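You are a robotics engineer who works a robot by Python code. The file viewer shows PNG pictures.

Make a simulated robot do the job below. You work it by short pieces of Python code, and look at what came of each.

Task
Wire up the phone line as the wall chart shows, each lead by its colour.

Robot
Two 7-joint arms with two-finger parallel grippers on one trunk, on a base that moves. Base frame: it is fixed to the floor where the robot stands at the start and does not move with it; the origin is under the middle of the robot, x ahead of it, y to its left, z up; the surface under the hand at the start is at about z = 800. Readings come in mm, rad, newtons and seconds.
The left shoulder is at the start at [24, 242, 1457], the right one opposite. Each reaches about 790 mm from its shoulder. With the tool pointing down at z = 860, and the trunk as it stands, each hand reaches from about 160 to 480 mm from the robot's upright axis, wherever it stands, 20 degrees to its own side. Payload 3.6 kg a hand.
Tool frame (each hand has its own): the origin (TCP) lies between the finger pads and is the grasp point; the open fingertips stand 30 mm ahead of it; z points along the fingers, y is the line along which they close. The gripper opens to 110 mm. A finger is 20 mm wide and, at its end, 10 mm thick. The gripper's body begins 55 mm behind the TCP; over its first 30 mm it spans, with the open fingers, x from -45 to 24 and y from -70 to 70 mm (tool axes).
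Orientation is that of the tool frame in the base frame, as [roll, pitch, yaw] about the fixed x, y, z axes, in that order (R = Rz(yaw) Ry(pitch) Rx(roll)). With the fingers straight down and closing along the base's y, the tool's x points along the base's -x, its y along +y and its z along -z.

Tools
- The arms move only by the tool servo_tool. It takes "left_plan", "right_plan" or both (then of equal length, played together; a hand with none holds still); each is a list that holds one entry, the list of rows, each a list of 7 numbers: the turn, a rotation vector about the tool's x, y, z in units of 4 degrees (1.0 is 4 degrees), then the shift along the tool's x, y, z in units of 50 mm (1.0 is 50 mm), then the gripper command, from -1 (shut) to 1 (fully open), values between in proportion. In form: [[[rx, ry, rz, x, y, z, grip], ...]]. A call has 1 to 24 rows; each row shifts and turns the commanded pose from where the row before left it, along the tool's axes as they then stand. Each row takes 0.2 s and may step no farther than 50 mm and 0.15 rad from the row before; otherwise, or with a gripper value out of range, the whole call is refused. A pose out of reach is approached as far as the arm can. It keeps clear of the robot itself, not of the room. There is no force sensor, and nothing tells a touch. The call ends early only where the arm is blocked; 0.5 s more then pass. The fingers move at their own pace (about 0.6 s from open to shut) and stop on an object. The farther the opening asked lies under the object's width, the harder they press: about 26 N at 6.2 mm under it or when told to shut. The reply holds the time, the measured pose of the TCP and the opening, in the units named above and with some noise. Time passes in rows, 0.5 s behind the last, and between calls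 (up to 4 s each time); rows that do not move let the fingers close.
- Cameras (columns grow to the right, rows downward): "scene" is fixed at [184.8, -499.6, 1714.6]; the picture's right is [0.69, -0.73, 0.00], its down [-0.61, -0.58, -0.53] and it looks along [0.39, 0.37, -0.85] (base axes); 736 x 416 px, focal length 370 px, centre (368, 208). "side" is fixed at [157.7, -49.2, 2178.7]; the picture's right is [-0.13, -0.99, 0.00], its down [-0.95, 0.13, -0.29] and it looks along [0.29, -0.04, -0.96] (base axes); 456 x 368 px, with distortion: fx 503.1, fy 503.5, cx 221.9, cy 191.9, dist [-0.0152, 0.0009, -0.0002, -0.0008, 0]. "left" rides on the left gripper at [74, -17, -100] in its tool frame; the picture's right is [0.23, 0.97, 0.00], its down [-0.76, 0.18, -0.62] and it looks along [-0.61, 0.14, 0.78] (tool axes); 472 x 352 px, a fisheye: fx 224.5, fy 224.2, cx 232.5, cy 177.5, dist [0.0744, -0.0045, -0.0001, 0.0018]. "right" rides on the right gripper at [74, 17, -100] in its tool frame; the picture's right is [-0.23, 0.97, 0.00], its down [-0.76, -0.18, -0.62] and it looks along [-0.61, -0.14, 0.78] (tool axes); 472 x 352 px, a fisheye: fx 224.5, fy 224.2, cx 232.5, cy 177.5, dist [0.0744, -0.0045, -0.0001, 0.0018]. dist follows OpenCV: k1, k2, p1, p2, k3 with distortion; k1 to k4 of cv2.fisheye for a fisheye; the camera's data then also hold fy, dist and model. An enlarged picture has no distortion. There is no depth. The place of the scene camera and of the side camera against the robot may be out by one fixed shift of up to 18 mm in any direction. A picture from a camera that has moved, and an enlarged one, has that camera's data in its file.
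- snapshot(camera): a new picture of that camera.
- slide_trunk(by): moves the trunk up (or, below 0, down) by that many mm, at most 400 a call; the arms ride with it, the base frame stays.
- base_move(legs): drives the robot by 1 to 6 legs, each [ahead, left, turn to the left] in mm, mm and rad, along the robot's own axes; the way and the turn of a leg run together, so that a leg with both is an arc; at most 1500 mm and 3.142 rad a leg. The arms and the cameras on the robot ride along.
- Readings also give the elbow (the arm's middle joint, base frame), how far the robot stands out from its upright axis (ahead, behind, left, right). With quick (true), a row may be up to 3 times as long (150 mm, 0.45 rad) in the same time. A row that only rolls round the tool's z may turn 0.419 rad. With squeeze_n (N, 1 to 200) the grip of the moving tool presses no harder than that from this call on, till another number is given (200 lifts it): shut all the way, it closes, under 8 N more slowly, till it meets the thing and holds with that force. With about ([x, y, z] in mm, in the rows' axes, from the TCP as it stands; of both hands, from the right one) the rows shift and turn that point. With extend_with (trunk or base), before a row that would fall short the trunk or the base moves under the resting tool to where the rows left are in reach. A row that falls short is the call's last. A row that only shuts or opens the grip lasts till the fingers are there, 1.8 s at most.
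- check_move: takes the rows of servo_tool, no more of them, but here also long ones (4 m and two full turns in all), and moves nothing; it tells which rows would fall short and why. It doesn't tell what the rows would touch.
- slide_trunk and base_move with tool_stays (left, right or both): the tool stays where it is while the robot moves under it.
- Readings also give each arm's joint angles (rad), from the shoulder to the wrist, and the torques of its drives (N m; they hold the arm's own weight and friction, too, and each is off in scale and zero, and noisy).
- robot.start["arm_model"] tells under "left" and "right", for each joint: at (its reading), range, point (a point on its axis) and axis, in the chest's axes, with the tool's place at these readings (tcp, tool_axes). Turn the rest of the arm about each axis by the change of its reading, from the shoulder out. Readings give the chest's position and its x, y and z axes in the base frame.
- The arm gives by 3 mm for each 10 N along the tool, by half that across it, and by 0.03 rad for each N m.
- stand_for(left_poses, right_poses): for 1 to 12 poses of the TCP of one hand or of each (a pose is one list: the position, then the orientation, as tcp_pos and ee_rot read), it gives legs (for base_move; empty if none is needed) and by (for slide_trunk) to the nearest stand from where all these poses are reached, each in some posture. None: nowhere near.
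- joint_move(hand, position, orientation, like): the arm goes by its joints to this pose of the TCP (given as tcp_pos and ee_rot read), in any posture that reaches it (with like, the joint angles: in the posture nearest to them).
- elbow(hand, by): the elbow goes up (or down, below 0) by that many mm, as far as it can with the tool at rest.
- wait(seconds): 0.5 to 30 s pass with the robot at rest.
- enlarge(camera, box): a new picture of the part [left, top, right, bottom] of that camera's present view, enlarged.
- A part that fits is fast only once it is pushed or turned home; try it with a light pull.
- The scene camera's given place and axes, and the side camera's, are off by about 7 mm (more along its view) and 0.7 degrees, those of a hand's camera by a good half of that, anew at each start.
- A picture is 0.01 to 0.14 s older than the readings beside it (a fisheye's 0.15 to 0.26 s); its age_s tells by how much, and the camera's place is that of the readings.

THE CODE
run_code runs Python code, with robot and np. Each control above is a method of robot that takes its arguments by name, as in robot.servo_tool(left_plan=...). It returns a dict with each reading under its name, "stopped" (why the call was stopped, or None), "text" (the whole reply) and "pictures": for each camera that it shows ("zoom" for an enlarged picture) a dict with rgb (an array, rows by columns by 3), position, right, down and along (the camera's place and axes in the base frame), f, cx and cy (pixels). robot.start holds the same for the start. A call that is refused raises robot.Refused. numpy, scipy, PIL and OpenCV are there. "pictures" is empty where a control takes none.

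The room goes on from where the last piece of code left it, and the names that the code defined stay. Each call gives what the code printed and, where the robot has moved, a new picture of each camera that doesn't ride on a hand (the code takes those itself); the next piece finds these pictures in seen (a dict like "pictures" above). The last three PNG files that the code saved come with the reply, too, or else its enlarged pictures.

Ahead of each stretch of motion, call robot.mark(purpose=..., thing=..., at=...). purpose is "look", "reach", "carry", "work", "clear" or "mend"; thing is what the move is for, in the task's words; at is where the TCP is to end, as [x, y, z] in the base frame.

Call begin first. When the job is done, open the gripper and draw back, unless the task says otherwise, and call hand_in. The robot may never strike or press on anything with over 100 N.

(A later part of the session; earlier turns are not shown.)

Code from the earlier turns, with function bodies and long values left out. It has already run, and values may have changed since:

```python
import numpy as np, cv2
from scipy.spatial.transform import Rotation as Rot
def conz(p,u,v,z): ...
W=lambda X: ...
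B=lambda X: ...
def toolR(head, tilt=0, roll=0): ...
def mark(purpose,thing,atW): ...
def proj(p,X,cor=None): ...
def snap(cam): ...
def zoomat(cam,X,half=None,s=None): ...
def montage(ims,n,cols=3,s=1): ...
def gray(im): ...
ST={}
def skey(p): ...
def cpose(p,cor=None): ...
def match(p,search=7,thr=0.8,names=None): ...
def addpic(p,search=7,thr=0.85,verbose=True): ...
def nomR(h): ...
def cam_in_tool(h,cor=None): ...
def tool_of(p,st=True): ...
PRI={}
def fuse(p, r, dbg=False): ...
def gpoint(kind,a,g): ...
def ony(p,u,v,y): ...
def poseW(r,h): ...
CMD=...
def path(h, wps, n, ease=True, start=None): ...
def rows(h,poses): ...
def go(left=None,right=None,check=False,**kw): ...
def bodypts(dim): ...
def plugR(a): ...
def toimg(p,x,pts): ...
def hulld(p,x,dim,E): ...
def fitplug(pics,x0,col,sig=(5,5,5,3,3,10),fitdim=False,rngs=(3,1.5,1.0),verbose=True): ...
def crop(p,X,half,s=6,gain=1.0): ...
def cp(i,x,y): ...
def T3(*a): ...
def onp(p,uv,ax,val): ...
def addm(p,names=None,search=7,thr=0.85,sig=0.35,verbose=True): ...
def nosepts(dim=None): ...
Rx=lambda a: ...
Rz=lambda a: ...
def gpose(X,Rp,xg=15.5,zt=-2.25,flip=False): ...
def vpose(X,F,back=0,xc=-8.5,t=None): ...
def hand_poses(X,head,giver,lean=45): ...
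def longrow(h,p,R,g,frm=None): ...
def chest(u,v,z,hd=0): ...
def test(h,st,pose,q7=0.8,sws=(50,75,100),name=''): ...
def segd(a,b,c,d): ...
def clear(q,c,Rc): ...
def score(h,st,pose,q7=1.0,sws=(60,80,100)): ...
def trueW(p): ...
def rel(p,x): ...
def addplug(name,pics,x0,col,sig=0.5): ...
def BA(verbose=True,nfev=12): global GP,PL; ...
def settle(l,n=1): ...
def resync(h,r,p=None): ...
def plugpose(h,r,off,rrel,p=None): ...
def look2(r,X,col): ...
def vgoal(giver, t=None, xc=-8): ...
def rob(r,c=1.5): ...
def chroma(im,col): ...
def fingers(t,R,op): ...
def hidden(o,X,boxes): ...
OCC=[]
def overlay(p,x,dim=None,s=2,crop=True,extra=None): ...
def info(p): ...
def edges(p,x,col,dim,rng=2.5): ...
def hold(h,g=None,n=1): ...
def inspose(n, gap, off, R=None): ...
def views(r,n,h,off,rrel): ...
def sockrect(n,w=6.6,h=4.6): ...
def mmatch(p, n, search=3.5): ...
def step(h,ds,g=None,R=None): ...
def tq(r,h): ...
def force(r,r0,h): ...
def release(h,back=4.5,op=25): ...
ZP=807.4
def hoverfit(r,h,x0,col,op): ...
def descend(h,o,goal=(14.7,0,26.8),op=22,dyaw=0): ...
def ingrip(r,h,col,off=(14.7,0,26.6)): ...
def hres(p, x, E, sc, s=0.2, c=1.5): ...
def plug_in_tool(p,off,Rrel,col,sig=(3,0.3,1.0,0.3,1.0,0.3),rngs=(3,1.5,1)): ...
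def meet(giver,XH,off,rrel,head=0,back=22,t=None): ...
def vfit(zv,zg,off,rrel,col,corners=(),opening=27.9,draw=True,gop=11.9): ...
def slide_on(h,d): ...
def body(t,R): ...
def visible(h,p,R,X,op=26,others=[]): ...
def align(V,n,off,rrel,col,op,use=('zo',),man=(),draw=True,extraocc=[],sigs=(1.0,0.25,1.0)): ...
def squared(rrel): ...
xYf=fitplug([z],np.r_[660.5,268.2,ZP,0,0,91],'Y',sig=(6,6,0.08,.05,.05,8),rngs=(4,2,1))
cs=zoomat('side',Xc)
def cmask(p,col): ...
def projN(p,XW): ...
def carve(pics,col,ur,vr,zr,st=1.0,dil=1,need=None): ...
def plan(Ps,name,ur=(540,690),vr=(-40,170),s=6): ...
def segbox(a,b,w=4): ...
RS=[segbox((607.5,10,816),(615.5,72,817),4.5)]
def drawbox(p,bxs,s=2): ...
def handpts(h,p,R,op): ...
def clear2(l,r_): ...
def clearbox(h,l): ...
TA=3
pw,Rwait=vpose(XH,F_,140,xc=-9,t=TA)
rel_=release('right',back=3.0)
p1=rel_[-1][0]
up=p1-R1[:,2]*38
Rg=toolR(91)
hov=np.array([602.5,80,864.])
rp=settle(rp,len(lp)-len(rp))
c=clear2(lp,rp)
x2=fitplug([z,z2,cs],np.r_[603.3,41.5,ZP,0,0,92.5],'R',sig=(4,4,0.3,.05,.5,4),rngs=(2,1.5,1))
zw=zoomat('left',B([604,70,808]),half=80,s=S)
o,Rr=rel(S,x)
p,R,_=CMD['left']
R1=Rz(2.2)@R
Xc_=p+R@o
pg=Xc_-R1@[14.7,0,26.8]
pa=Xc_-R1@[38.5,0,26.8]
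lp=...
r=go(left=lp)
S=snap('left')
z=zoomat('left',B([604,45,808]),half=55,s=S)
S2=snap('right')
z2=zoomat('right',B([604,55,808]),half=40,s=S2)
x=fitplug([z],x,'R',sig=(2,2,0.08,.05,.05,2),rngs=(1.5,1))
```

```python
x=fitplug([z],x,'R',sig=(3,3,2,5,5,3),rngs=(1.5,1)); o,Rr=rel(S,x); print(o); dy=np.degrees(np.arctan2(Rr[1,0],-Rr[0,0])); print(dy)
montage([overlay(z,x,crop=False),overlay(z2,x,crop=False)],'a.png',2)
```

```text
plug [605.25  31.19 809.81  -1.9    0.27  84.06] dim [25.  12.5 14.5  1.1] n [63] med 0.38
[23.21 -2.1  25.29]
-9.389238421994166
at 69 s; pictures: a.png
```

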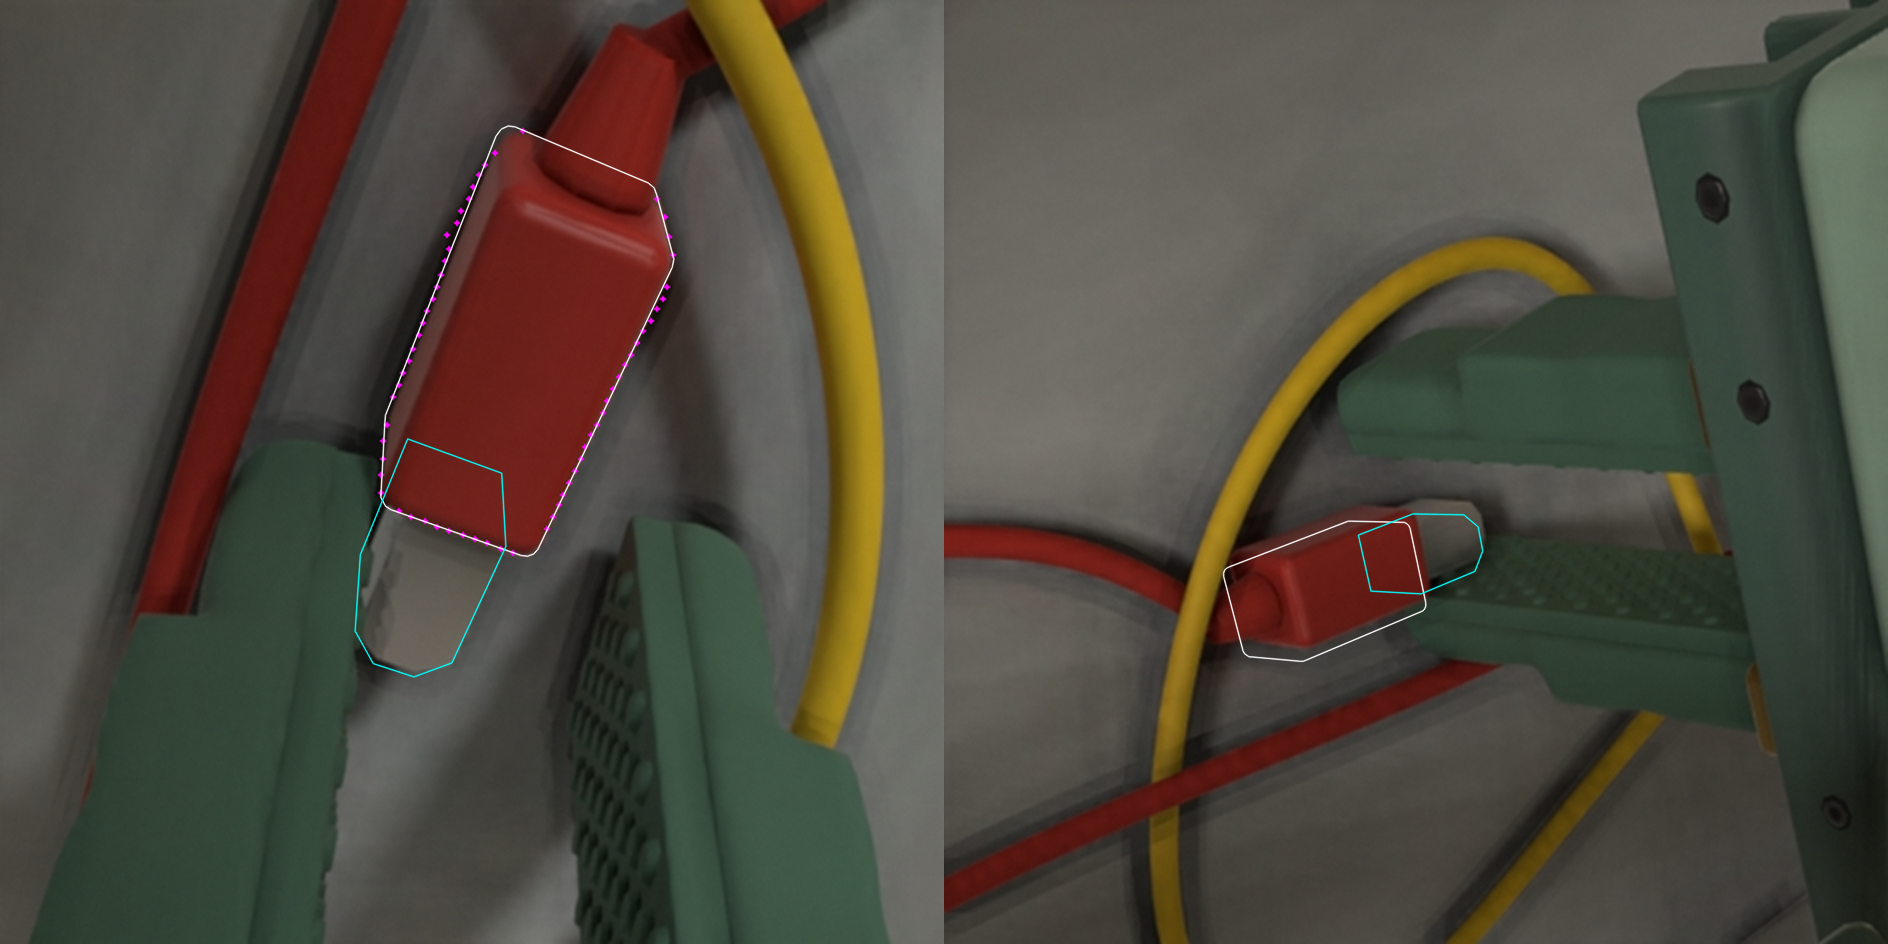

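```python
p,R,_=CMD['left']; R1=Rz(-9.0)@R; Xc_=p+R@[22.9,-2.2,26.8]; pa=Xc_-R1@[23.0,0,26.8]; pg=Xc_-R1@[14.4,0,26.8]; print(p,pa,pg)
mark('mend','red lead near plug',pg)
r=go(left=[((p+pa)/2,Rz(-4.5)@R,27),(pa,R1,27),((pa+pg)/2,R1,27),(pg,R1,27),(pg,R1,27)])
S=snap('left'); fuse(S,r,True); ST[skey(S)]=PRI[skey(S)]; z=zoomat('left',B([605,38,808]),half=55,s=S)
OCC[:]=fingers(*trueW(S),27)
x=fitplug([z],np.r_[x[:2],808,0,0,x[5]],'R',sig=(4,4,0.5,2,2,6),rngs=(4,2,1)); o,Rr=rel(S,x); print(o,np.degrees(np.arctan2(Rr[1,0],-Rr[0,0])))
montage([overlay(z,x,crop=False)],'a.png',2)
```

```text
[603.8   56.28 834.29] [609.6   56.42 834.29] [608.73  47.86 834.29]
t 70.3 stopped: None base [164.6, -218.6, 0.3] chest [215.7, -203.1, 1194.0]
  left tcp [607.86  46.58 835.2 ] rpy [ 0.09  0.29 84.14] open 27.0 elbow [ 407.  230. 1125.] sw 101 q [ 1.53  0.26 -1.85  1.49  1.83 -1.46  2.74]
  right tcp [ 589.96 -107.83 1002.5 ] rpy [45.24 -2.18 -2.39] open 26.9 elbow [ 507. -415.  915.] sw 24 q [ 0.46  0.32 -0.33  2.42  1.62 -2.15  2.14]
  err left [-0.87 -1.28  0.91] [-0.28  0.12 -0.06]
  cam [608.07  46.88 835.63] tcp [607.86  46.58 835.2 ] fk [608.88  46.94 836.63] [ 0.1   0.03 -0.  ] [ 0.14 -0.09  0.13]
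plug [604.5   30.59 809.24  -2.33   1.86  82.67] dim [25.  12.5 14.5  1.1] n [62] med 0.41
[16.26  1.76 26.27] -1.472593170170719
at 70 s; pictures: scene, side, a.png
```

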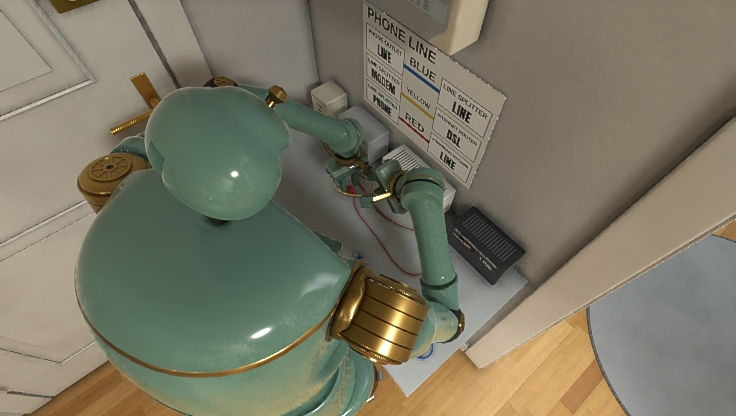

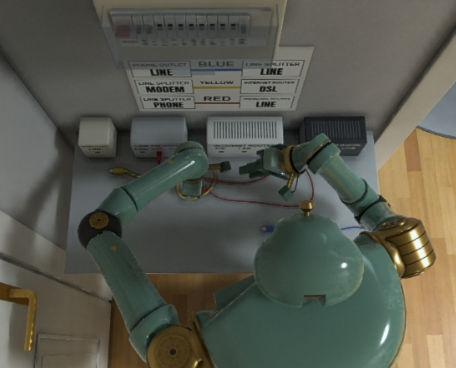

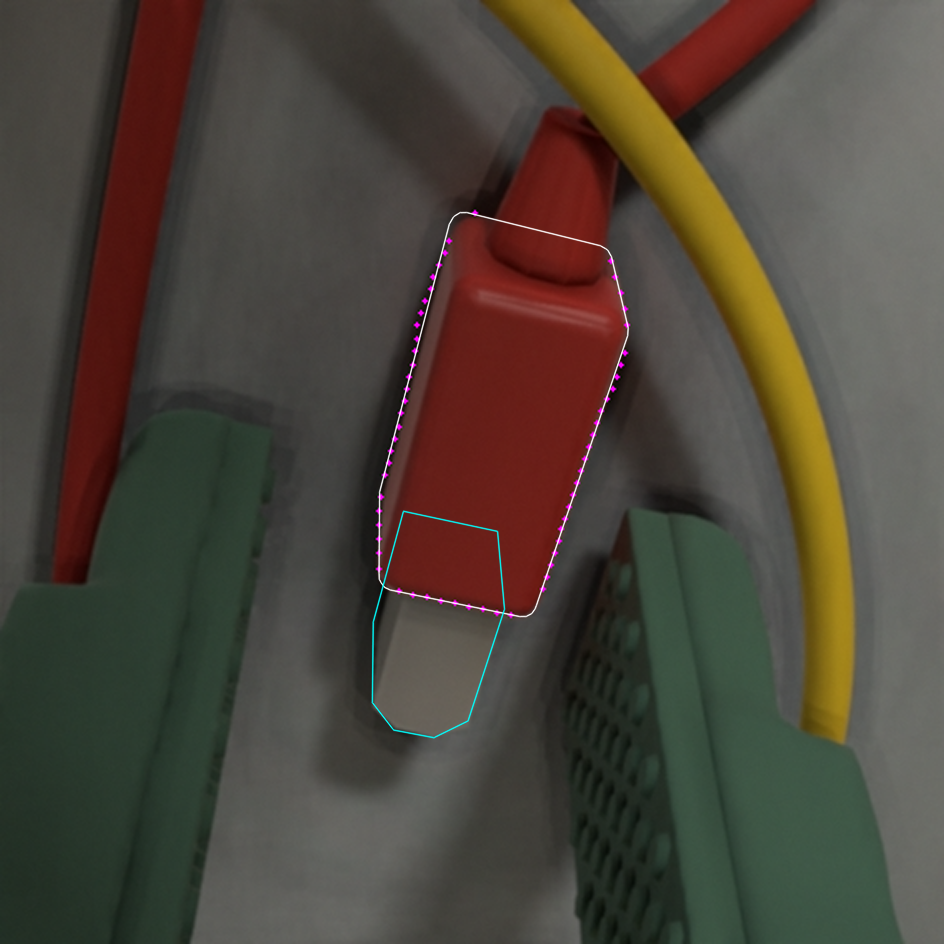

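```python
p,R,_=CMD['left']; R1=Rz(-1.4)@R; pg=p+R@[1.7,1.4,1.0]
mark('reach','red lead near plug',pg)
r=go(left=[(pg,R1,27),(pg,R1,0)])
OFF,RREL,im=ingrip(r,'left','R',(14.7,0,27)); print(OFF,RREL); montage([im],'a.png',2)
```

```text
t 71.0 stopped: None base [164.6, -218.6, 0.3] chest [215.7, -203.0, 1194.0]
  left tcp [605.83  44.39 834.9 ] rpy [ 0.09  0.17 82.82] open 11.9 elbow [ 408.  233. 1128.] sw 101 q [ 1.52  0.27 -1.85  1.5   1.83 -1.46  2.72]
  right tcp [ 589.85 -107.74 1002.5 ] rpy [45.24 -2.18 -2.39] open 26.9 elbow [ 507. -415.  915.] sw 24 q [ 0.46  0.32 -0.33  2.42  1.62 -2.15  2.14]
  err left [-1.33 -1.92  1.61] [-0.16  0.11  0.02]
in tool [12.64 -0.22 26.67] rot [0.26 0.2  0.06] n 49 med 0.39
[12.64 -0.22 26.67] [[-1. -0. -0.]
 [-0.  1.  0.]
 [ 0.  0. -1.]]
at 71 s; pictures: scene, side, a.png
```

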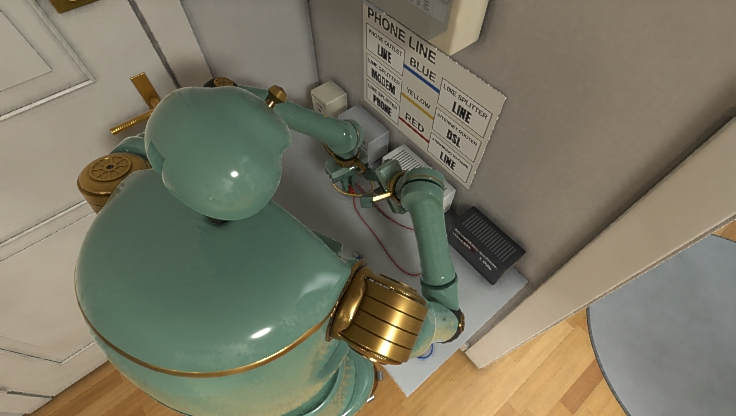

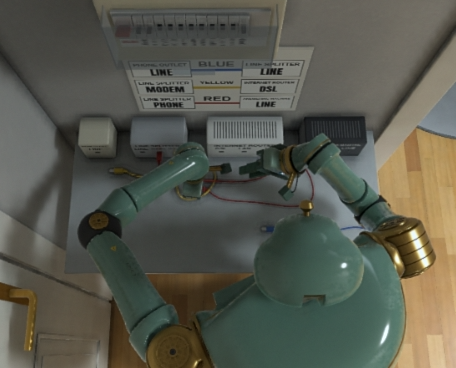

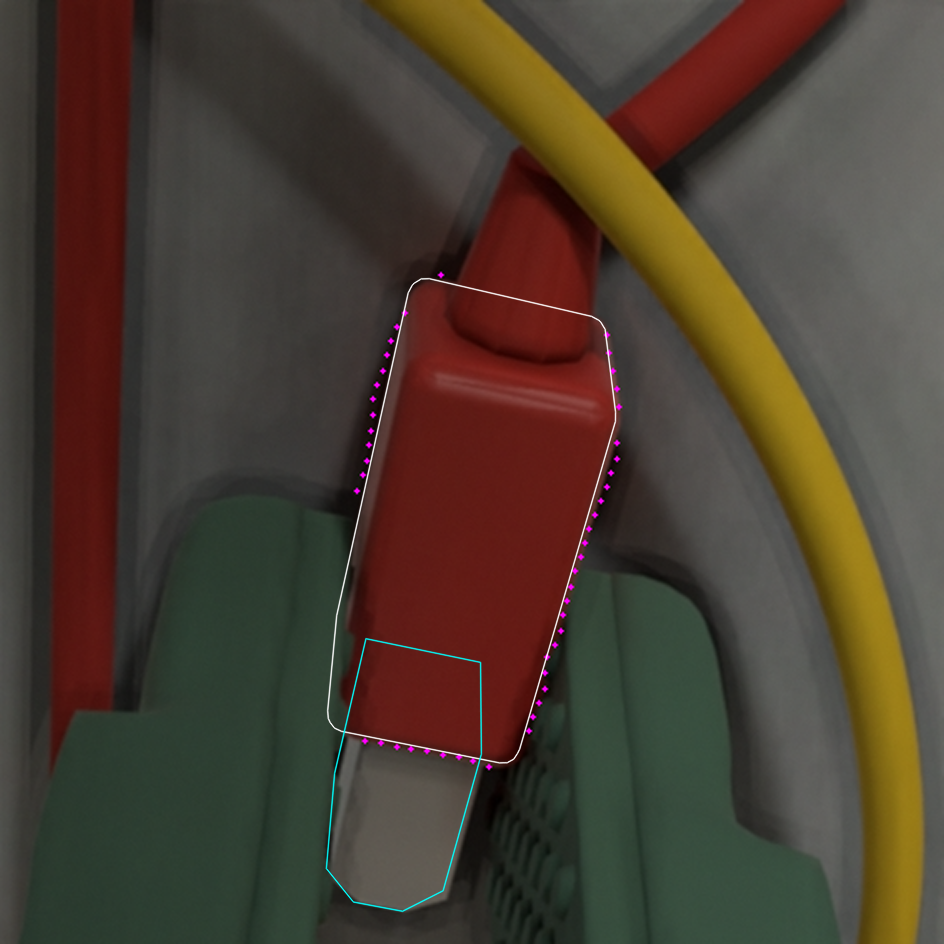

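```python
XH=np.array([612,55,890.]); G,Vp,xc=meet('left',XH,OFF,RREL,t=TA); print(G[0],Vp[0],xc)
p,R,_=CMD['left']
lp=path('left',[(p+[1,12,16],Rz(-2)@R@Rot.from_euler('y',-4,degrees=True).as_matrix(),0),(p+[6,34,50],Rz(-16)@R@Rot.from_euler('y',-10,degrees=True).as_matrix(),0),(G[0],G[1],0)],16)
print([np.round(plugpose_[0]+plugpose_[1]@OFF,0) for plugpose_ in lp[::3]],[ (q[1]@[-1,0,0])[2].round(2) for q in lp[::2]])
rp=hold('right',n=9)+path('right',[(Vp[0],Vp[1],27.5)],8)
lp=settle(lp,3); rp=settle(rp,len(lp)-len(rp))
print(clear2(lp,rp),clearbox('left',lp)); go(left=lp,right=rp,check=True);
```

```text
[624.64  74.02 908.7 ] [598.63  22.52 922.48] -10.964274734334682
[array([607.,  46., 820.]), array([611.,  72., 858.]), array([615.,  67., 871.]), array([616.,  63., 881.]), array([614.,  58., 887.]), array([612.,  55., 890.])] [np.float64(0.06), np.float64(0.16), np.float64(0.09), np.float64(0.02), np.float64(-0.03), np.float64(-0.05), np.float64(-0.04), np.float64(-0.01)]
[ 42.  38.  37.  40.  51.  63.  75.  88. 102. 105.  90.  77.  68.  50.  27.  10.   6.   6.   6.] [39.9 43.4 51.4 56.6 61.9 65.8 64.5 63.5 62.7 62.6 63.1 64.  65.3 65.1 58.5 55.2 55.2 55.2 55.2]
every row is in reach
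at 71 s; pictures: scene, side
```

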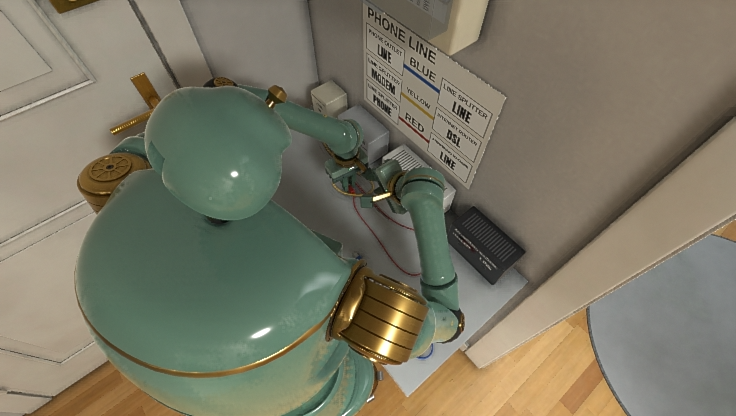

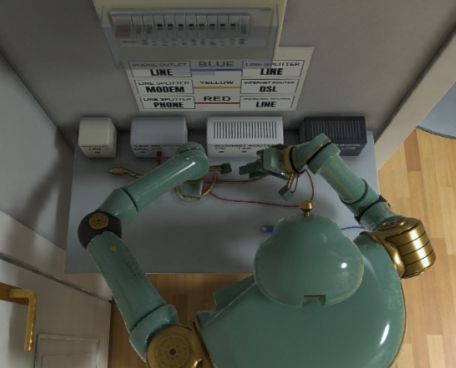

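```python
mark('carry','red lead near plug to the other hand',G[0])
lp=path('left',[(p+[1,12,16],Rz(-2)@R@Rot.from_euler('y',-5,degrees=True).as_matrix(),0),(p+[6,36,52],Rz(-16)@R@Rot.from_euler('y',-12,degrees=True).as_matrix(),0)],6)
r=go(left=lp)
L=snap('left'); Rr_=snap('right'); fuse(L,r,True); fuse(Rr_,r,True)
montage([zoomat('left',B([605,40,830]),half=130,s=L),zoomat('right',B([605,55,830]),half=70,s=Rr_)],'a.png',2,2)
```

```text
t 72.5 stopped: None base [164.6, -218.6, 0.3] chest [215.6, -203.1, 1194.0]
  left tcp [611.29  82.27 886.9 ] rpy [  0.09 -11.86  66.78] open 11.9 elbow [ 407.  241. 1168.] sw 106 q [ 1.67  0.3  -1.89  1.63  1.8  -1.61  2.61]
  right tcp [ 589.85 -107.74 1002.5 ] rpy [45.24 -2.18 -2.39] open 26.9 elbow [ 507. -415.  915.] sw 24 q [ 0.46  0.32 -0.33  2.42  1.62 -2.15  2.14]
  err left [-1.88 -0.04  1.61] [-0.09  0.14 -0.  ]
  cam [611.15  82.49 887.18] tcp [611.29  82.27 886.9 ] fk [611.99  80.75 887.66] [-0.07  0.07  0.13] [-0.13  0.02  0.06]
  cam [ 589.11 -107.34 1002.27] tcp [ 589.85 -107.74 1002.5 ] fk [ 589.4  -107.51 1003.7 ] [ 0.04  0.06 -0.01] [0.06 0.02 0.03]
at 73 s; pictures: scene, side, a.png
```

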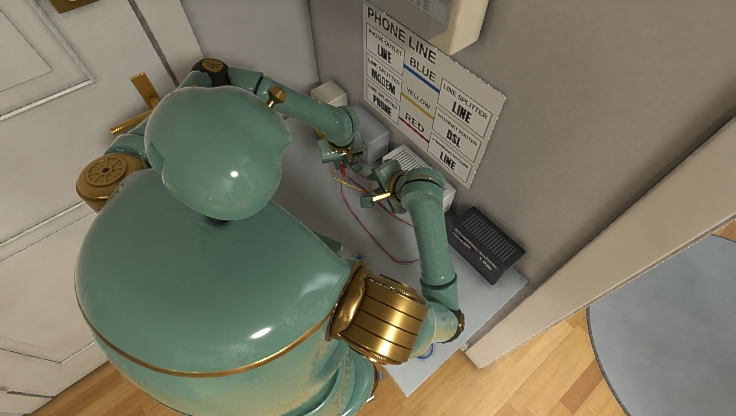

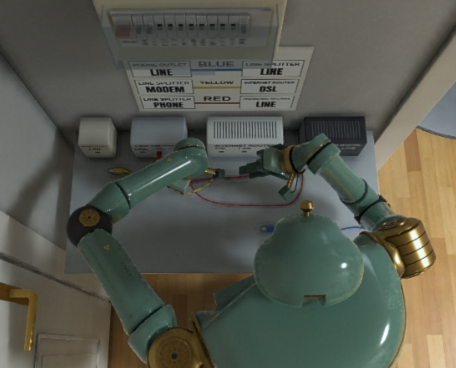

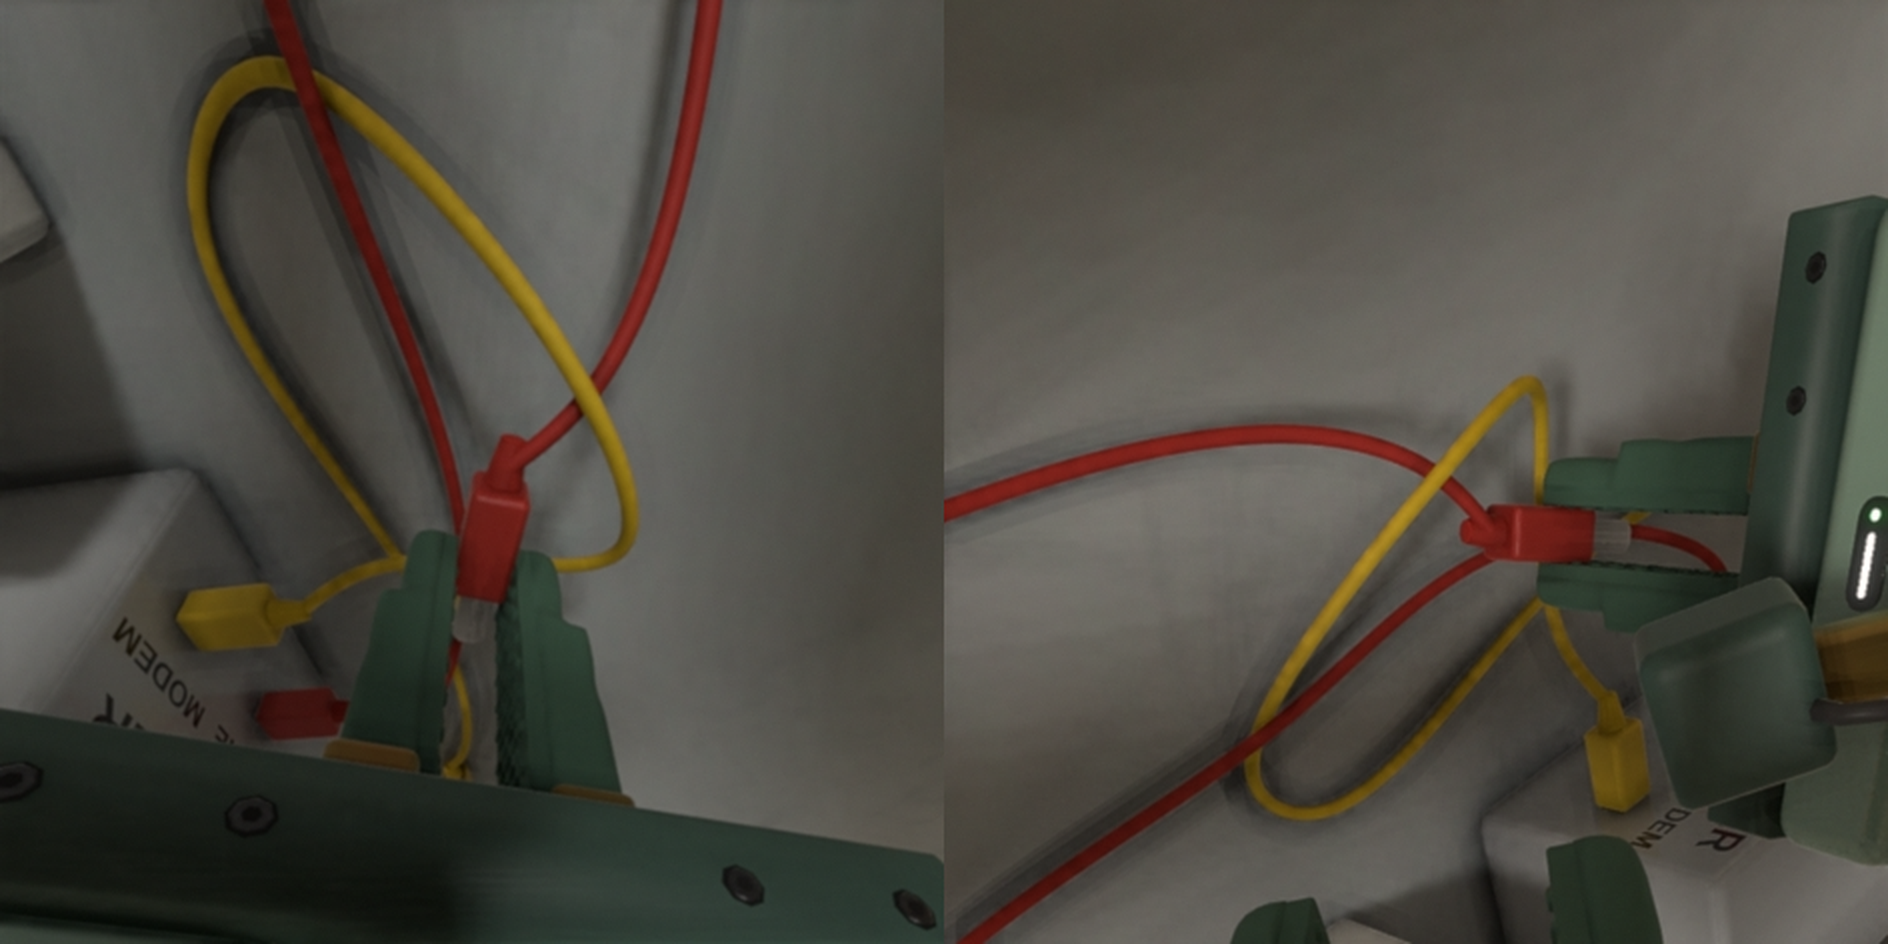

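```python
XH=np.array([612,60,895.]); G,Vp,xc=meet('left',XH,OFF,RREL,t=TA)
lp=path('left',[(G[0],G[1],0)],12)
rp=hold('right',n=5)+path('right',[(Vp[0],Vp[1],27.5)],8)
lp=settle(lp,3); rp=settle(rp,len(lp)-len(rp))
c=clear2(lp,rp); print(c); assert c[:-4].min()>8
r=go(left=lp,right=rp)
X,Rp=plugpose('left',r,OFF,RREL); zl,zr=look2(r,X,'R')
o,Rr=vfit(zr,zl,OFF,RREL,'R',opening=r['right_opening']); og,Rg_=vgoal('left',xc=xc,t=TA); print(o,og,o-og,Rot.from_matrix(Rr@Rg_.T).as_rotvec(degrees=True))
montage([snap('left'),snap('right')],'b.png',2,2)
```

```text
[39. 49. 64. 78. 93. 99. 87. 74. 65. 51. 28. 10.  6.  6.  6.]
t 75.6 stopped: None base [164.6, -218.6, 0.3] chest [214.5, -203.7, 1194.5]
  left tcp [625.4   77.93 915.5 ] rpy [-45.24  -0.17  -0.15] open 11.9 elbow [ 346.  280. 1080.] sw 77 q [ 1.29  0.51 -1.33  1.3   2.43 -1.52  0.63]
  right tcp [597.13  27.47 928.5 ] rpy [45.13 -2.18 -2.1 ] open 26.9 elbow [ 463. -318.  905.] sw 13 q [ 0.46 -0.02 -0.52  1.97  1.07 -1.83  1.76]
  err left [ 0.77 -1.09  1.8 ] [-0.24 -0.17 -0.15]
  err right [-1.5  -0.05  1.02] [ 0.08 -0.06  0.02]
  cam [624.24  78.53 915.75] tcp [625.4   77.93 915.5 ] fk [623.42  76.69 915.8 ] [ 0.08  0.09 -0.11] [ 0.11  0.02 -0.08]
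  cam [596.23  27.52 929.2 ] tcp [597.13  27.47 928.5 ] fk [595.99  27.05 928.72] [0.12 0.07 0.04] [0.05 0.06 0.01]
shift [-1.4   0.45  0.6   0.04 -0.19  0.23] n 45 med 0.24 []
[-11.57   0.6   45.85] [-10.95   0.    24.57] [-0.62  0.6  21.27] [ 0.48 -0.14 -0.18]
at 76 s; pictures: scene, side, a.png, b.png
```

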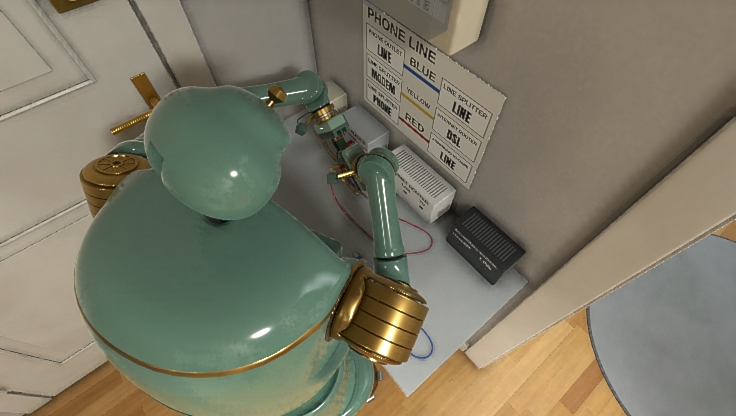

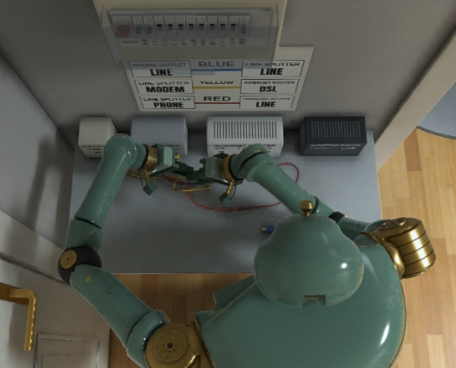

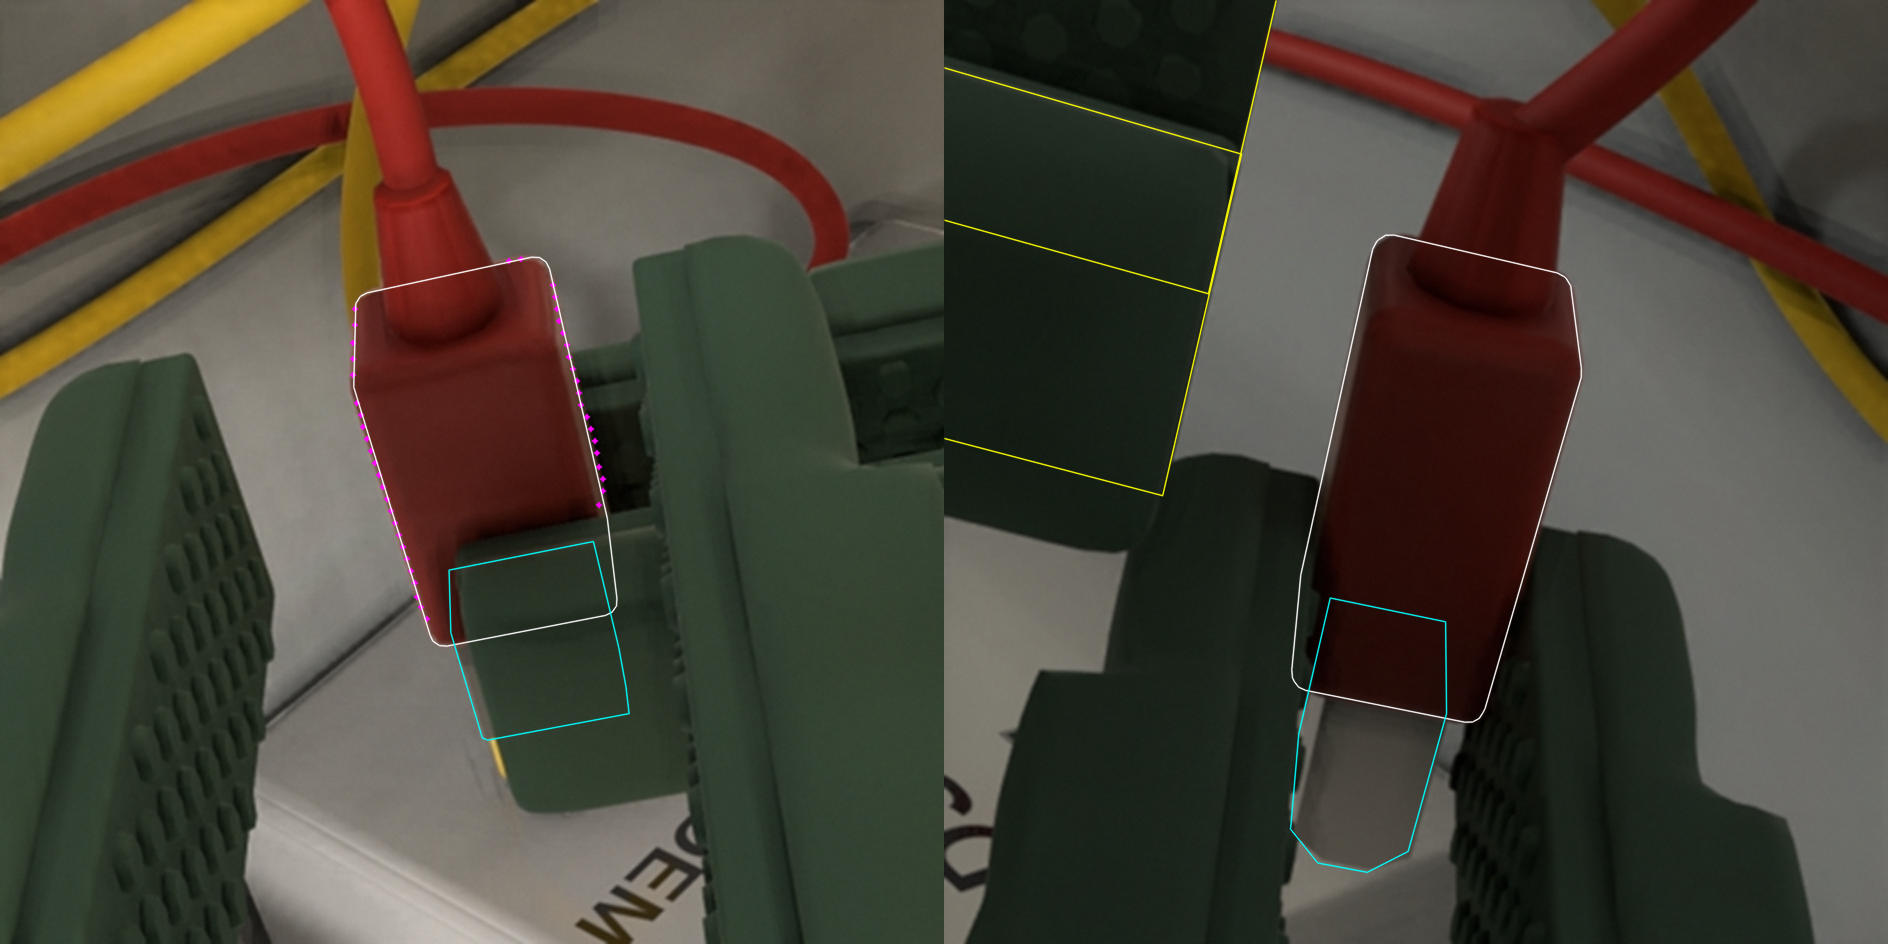

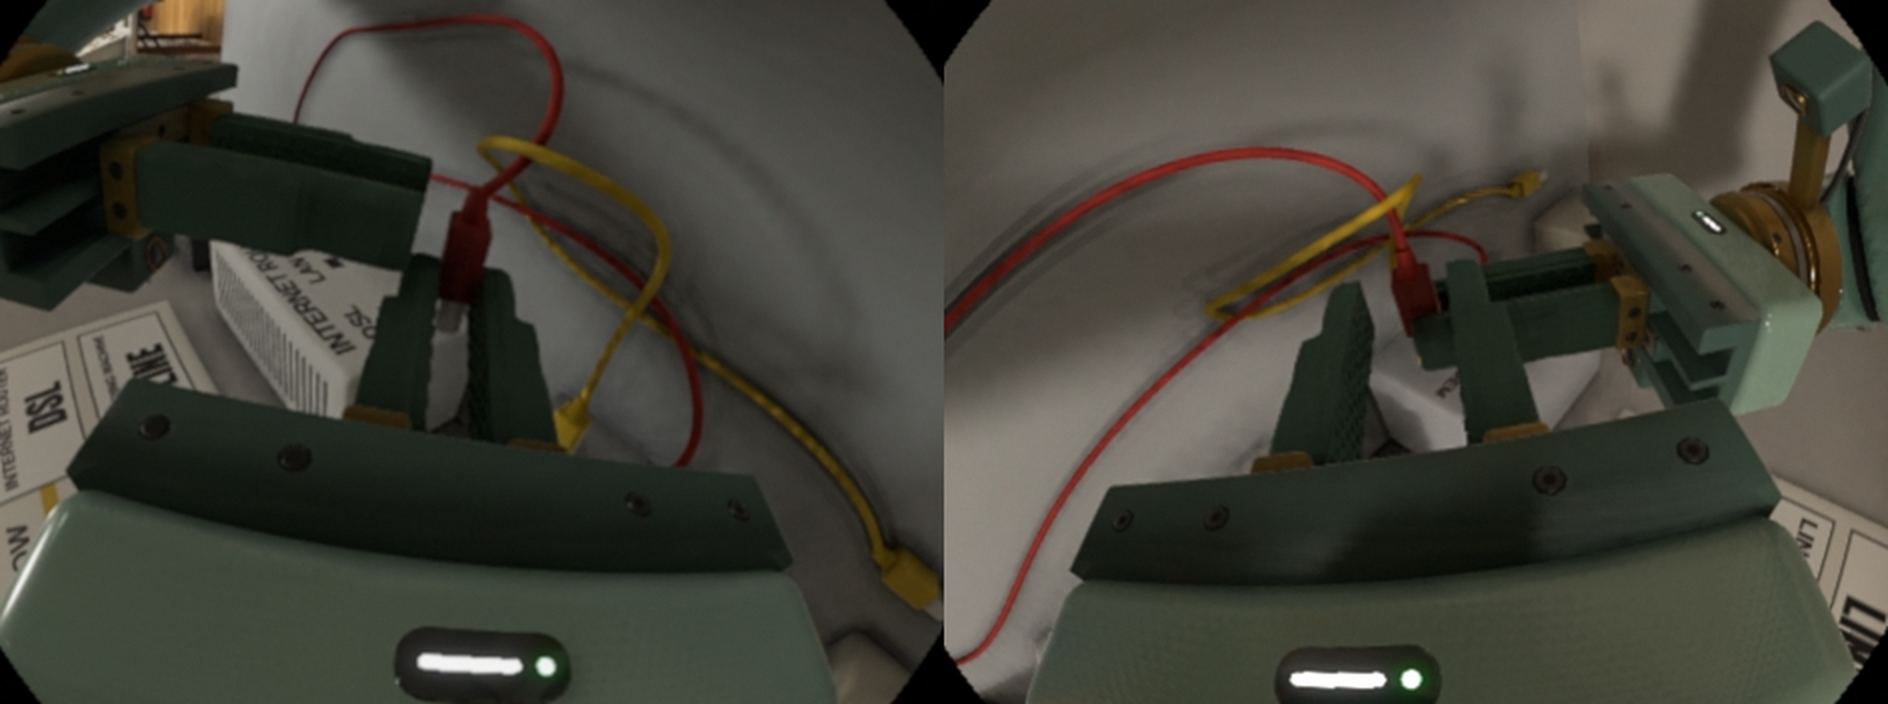

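```python
d=o-og+[0,0,0.6]
mark('reach','red lead near plug (from the left hand)',CMD['right'][0]+CMD['right'][1]@d)
r=go(right=slide_on('right',d))
X,Rp=plugpose('left',r,OFF,RREL); zl,zr=look2(r,X,'R')
o,Rr=vfit(zr,zl,OFF,RREL,'R',opening=r['right_opening']); print(o,og,o-og,Rot.from_matrix(Rr@Rg_.T).as_rotvec(degrees=True))
```

```text
t 76.6 stopped: None base [164.6, -218.6, 0.3] chest [214.5, -203.8, 1194.4]
  left tcp [625.5   77.94 915.6 ] rpy [-45.24  -0.17  -0.04] open 11.9 elbow [ 346.  280. 1080.] sw 77 q [ 1.29  0.51 -1.33  1.3   2.43 -1.52  0.63]
  right tcp [599.51  42.63 913.6 ] rpy [45.07 -2.01 -2.22] open 23.6 elbow [ 460. -309.  902.] sw 12 q [ 0.47 -0.04 -0.54  1.89  1.02 -1.76  1.7 ]
  err right [-0.88 -0.74  1.12] [ 0.03  0.11 -0.09]
  cam [624.27  78.52 915.8 ] tcp [625.5   77.94 915.6 ] fk [623.8   77.88 916.43] [ 0.04  0.08 -0.02] [0.16 0.01 0.08]
  cam [599.21  42.09 913.47] tcp [599.51  42.63 913.6 ] fk [598.8   41.07 914.03] [ 0.08  0.16 -0.02] [-0.02  0.14 -0.02]
shift [-1.4   0.71 -1.96 -0.03 -0.11  0.15] n 39 med 0.22 []
[-9.7  -0.17 26.25] [-10.95   0.    24.57] [ 1.25 -0.17  1.67] [ 0.52 -0.14 -0.19]
at 77 s; pictures: scene, side, a.png
```

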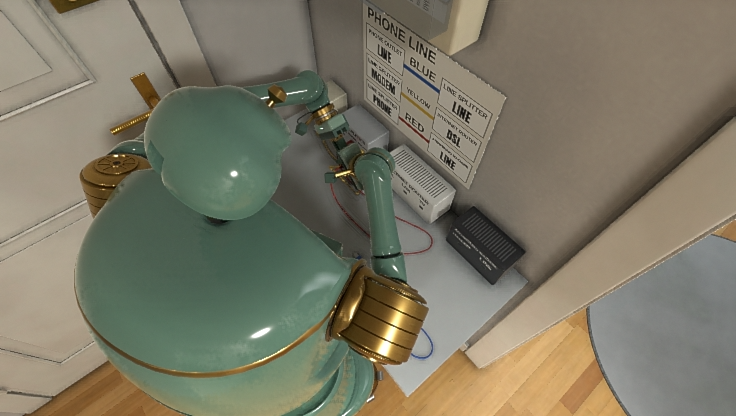

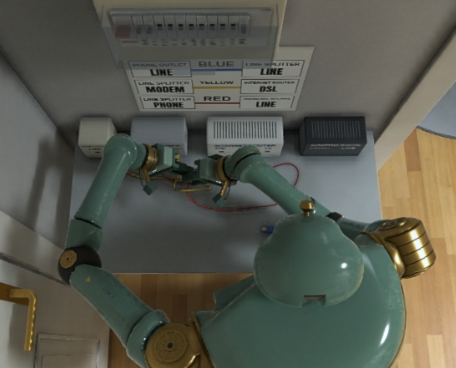

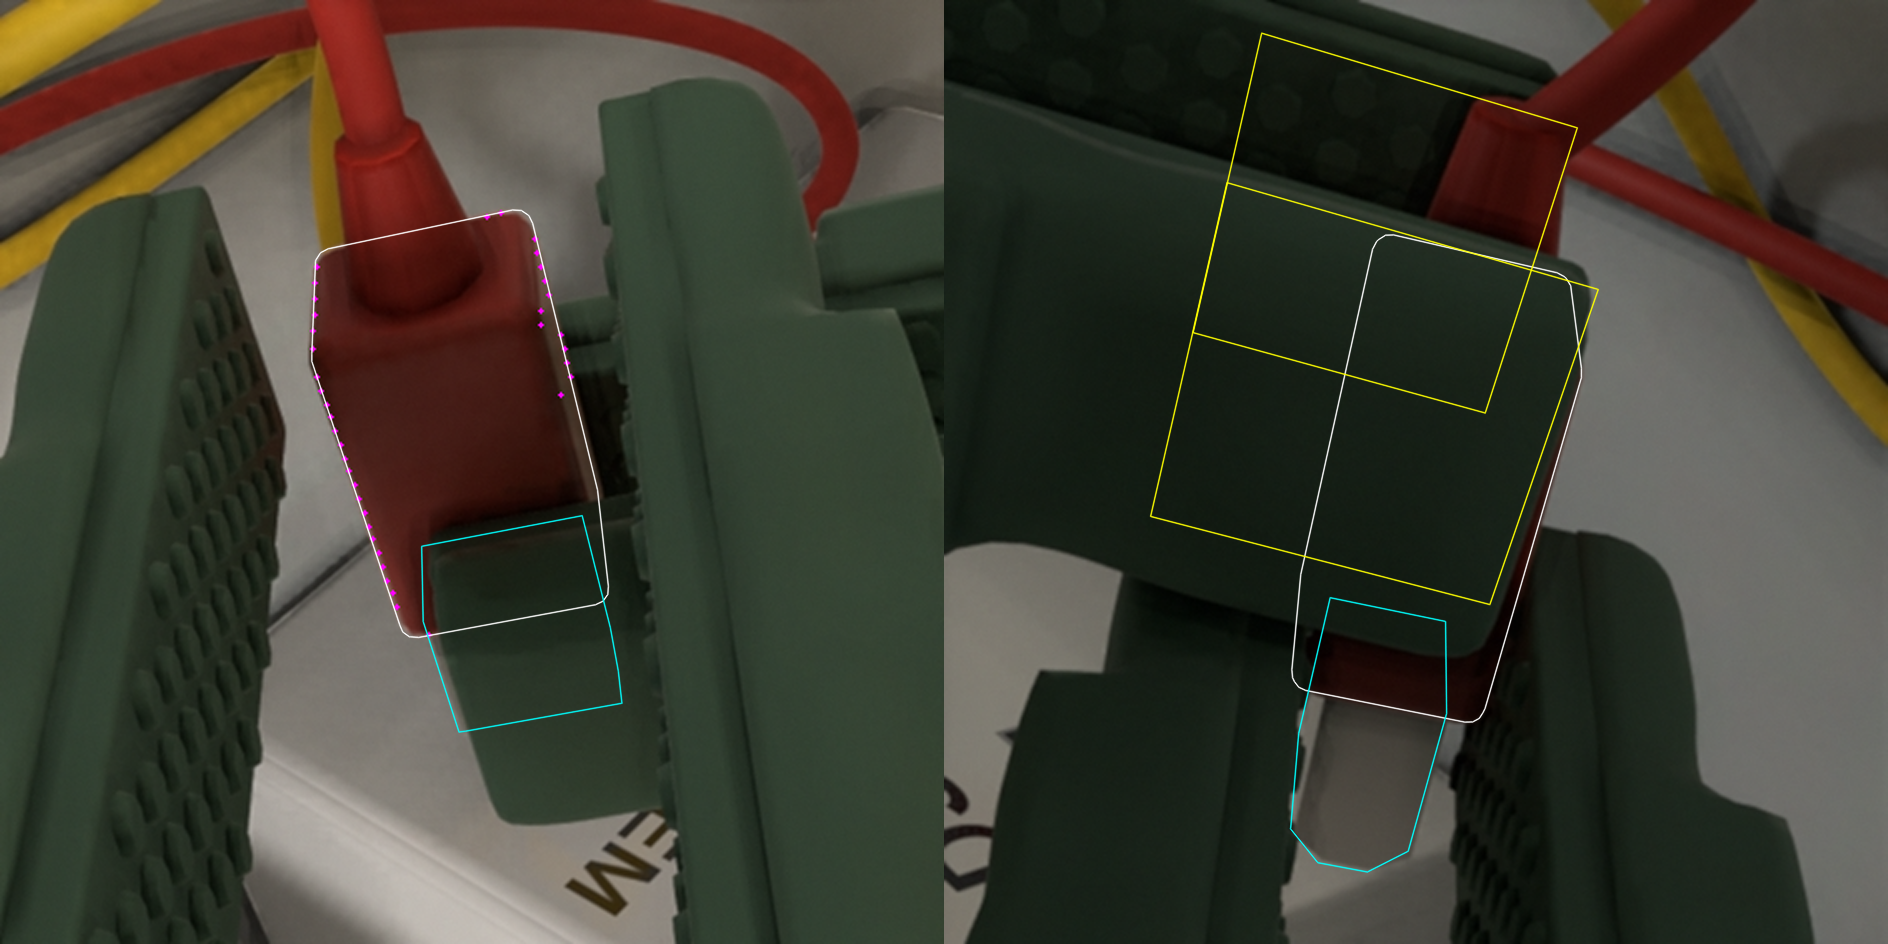

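```python
r=go(right=hold('right',0))
X,Rp=plugpose('left',r,OFF,RREL); zl,zr=look2(r,X,'R')
o,Rr=vfit(zr,zl,OFF,RREL,'R',opening=r['right_opening']); print(o,Rot.from_matrix(Rr@Rg_.T).as_rotvec(degrees=True))
L=snap('left'); Rr_=snap('right'); fuse(L,r,True); fuse(Rr_,r,True); OCC[:]=[]
y1=zoomat('left',B(xYf[:3]),half=45,s=L); y2=zoomat('right',B(xYf[:3]),half=40,s=Rr_)
xY=fitplug([y1,y2],xYf,'Y',sig=(6,6,0.08,.05,.05,8),rngs=(5,3,1.5))
montage([overlay(y1,xY,crop=False),overlay(y2,xY,crop=False)],'b.png',2,0.8)
```

```text
t 77.2 stopped: None base [164.6, -218.6, 0.3] chest [214.6, -203.7, 1194.4]
  left tcp [625.66  78.27 915.7 ] rpy [-45.24  -0.06  -0.04] open 11.9 elbow [ 346.  280. 1080.] sw 77 q [ 1.29  0.51 -1.33  1.3   2.43 -1.52  0.63]
  right tcp [599.88  42.88 913.9 ] rpy [45.07 -2.01 -2.16] open 14.0 elbow [ 461. -308.  905.] sw 12 q [ 0.47 -0.04 -0.54  1.89  1.02 -1.76  1.7 ]
  err right [-0.51 -0.49  1.42] [ 0.03  0.11 -0.04]
  cam [624.41  78.83 915.99] tcp [625.66  78.27 915.7 ] fk [624.1   77.33 916.5 ] [ 0.08  0.16 -0.05] [0.09 0.04 0.01]
  cam [599.53  42.41 913.81] tcp [599.88  42.88 913.9 ] fk [598.94  41.82 915.13] [0.11 0.14 0.02] [0.04 0.01 0.03]
shift [-0.46  0.02 -0.52 -0.01 -0.06  0.09] n 26 med 0.12 []
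[-10.54   0.26  24.86] [ 0.5  -0.13 -0.11]
  cam [624.41  78.83 915.99] tcp [625.66  78.27 915.7 ] fk [624.1   77.33 916.5 ] [ 0.08  0.16 -0.05] [0.09 0.04 0.01]
  cam [599.53  42.41 913.81] tcp [599.88  42.88 913.9 ] fk [598.94  41.82 915.13] [0.11 0.14 0.02] [0.04 0.01 0.03]
plug [659.59 268.69 807.4    0.04  -0.03  91.44] dim [25.  12.5 14.5  1.1] n [107, 61] med 0.79
at 77 s; pictures: scene, side, a.png, b.png
```

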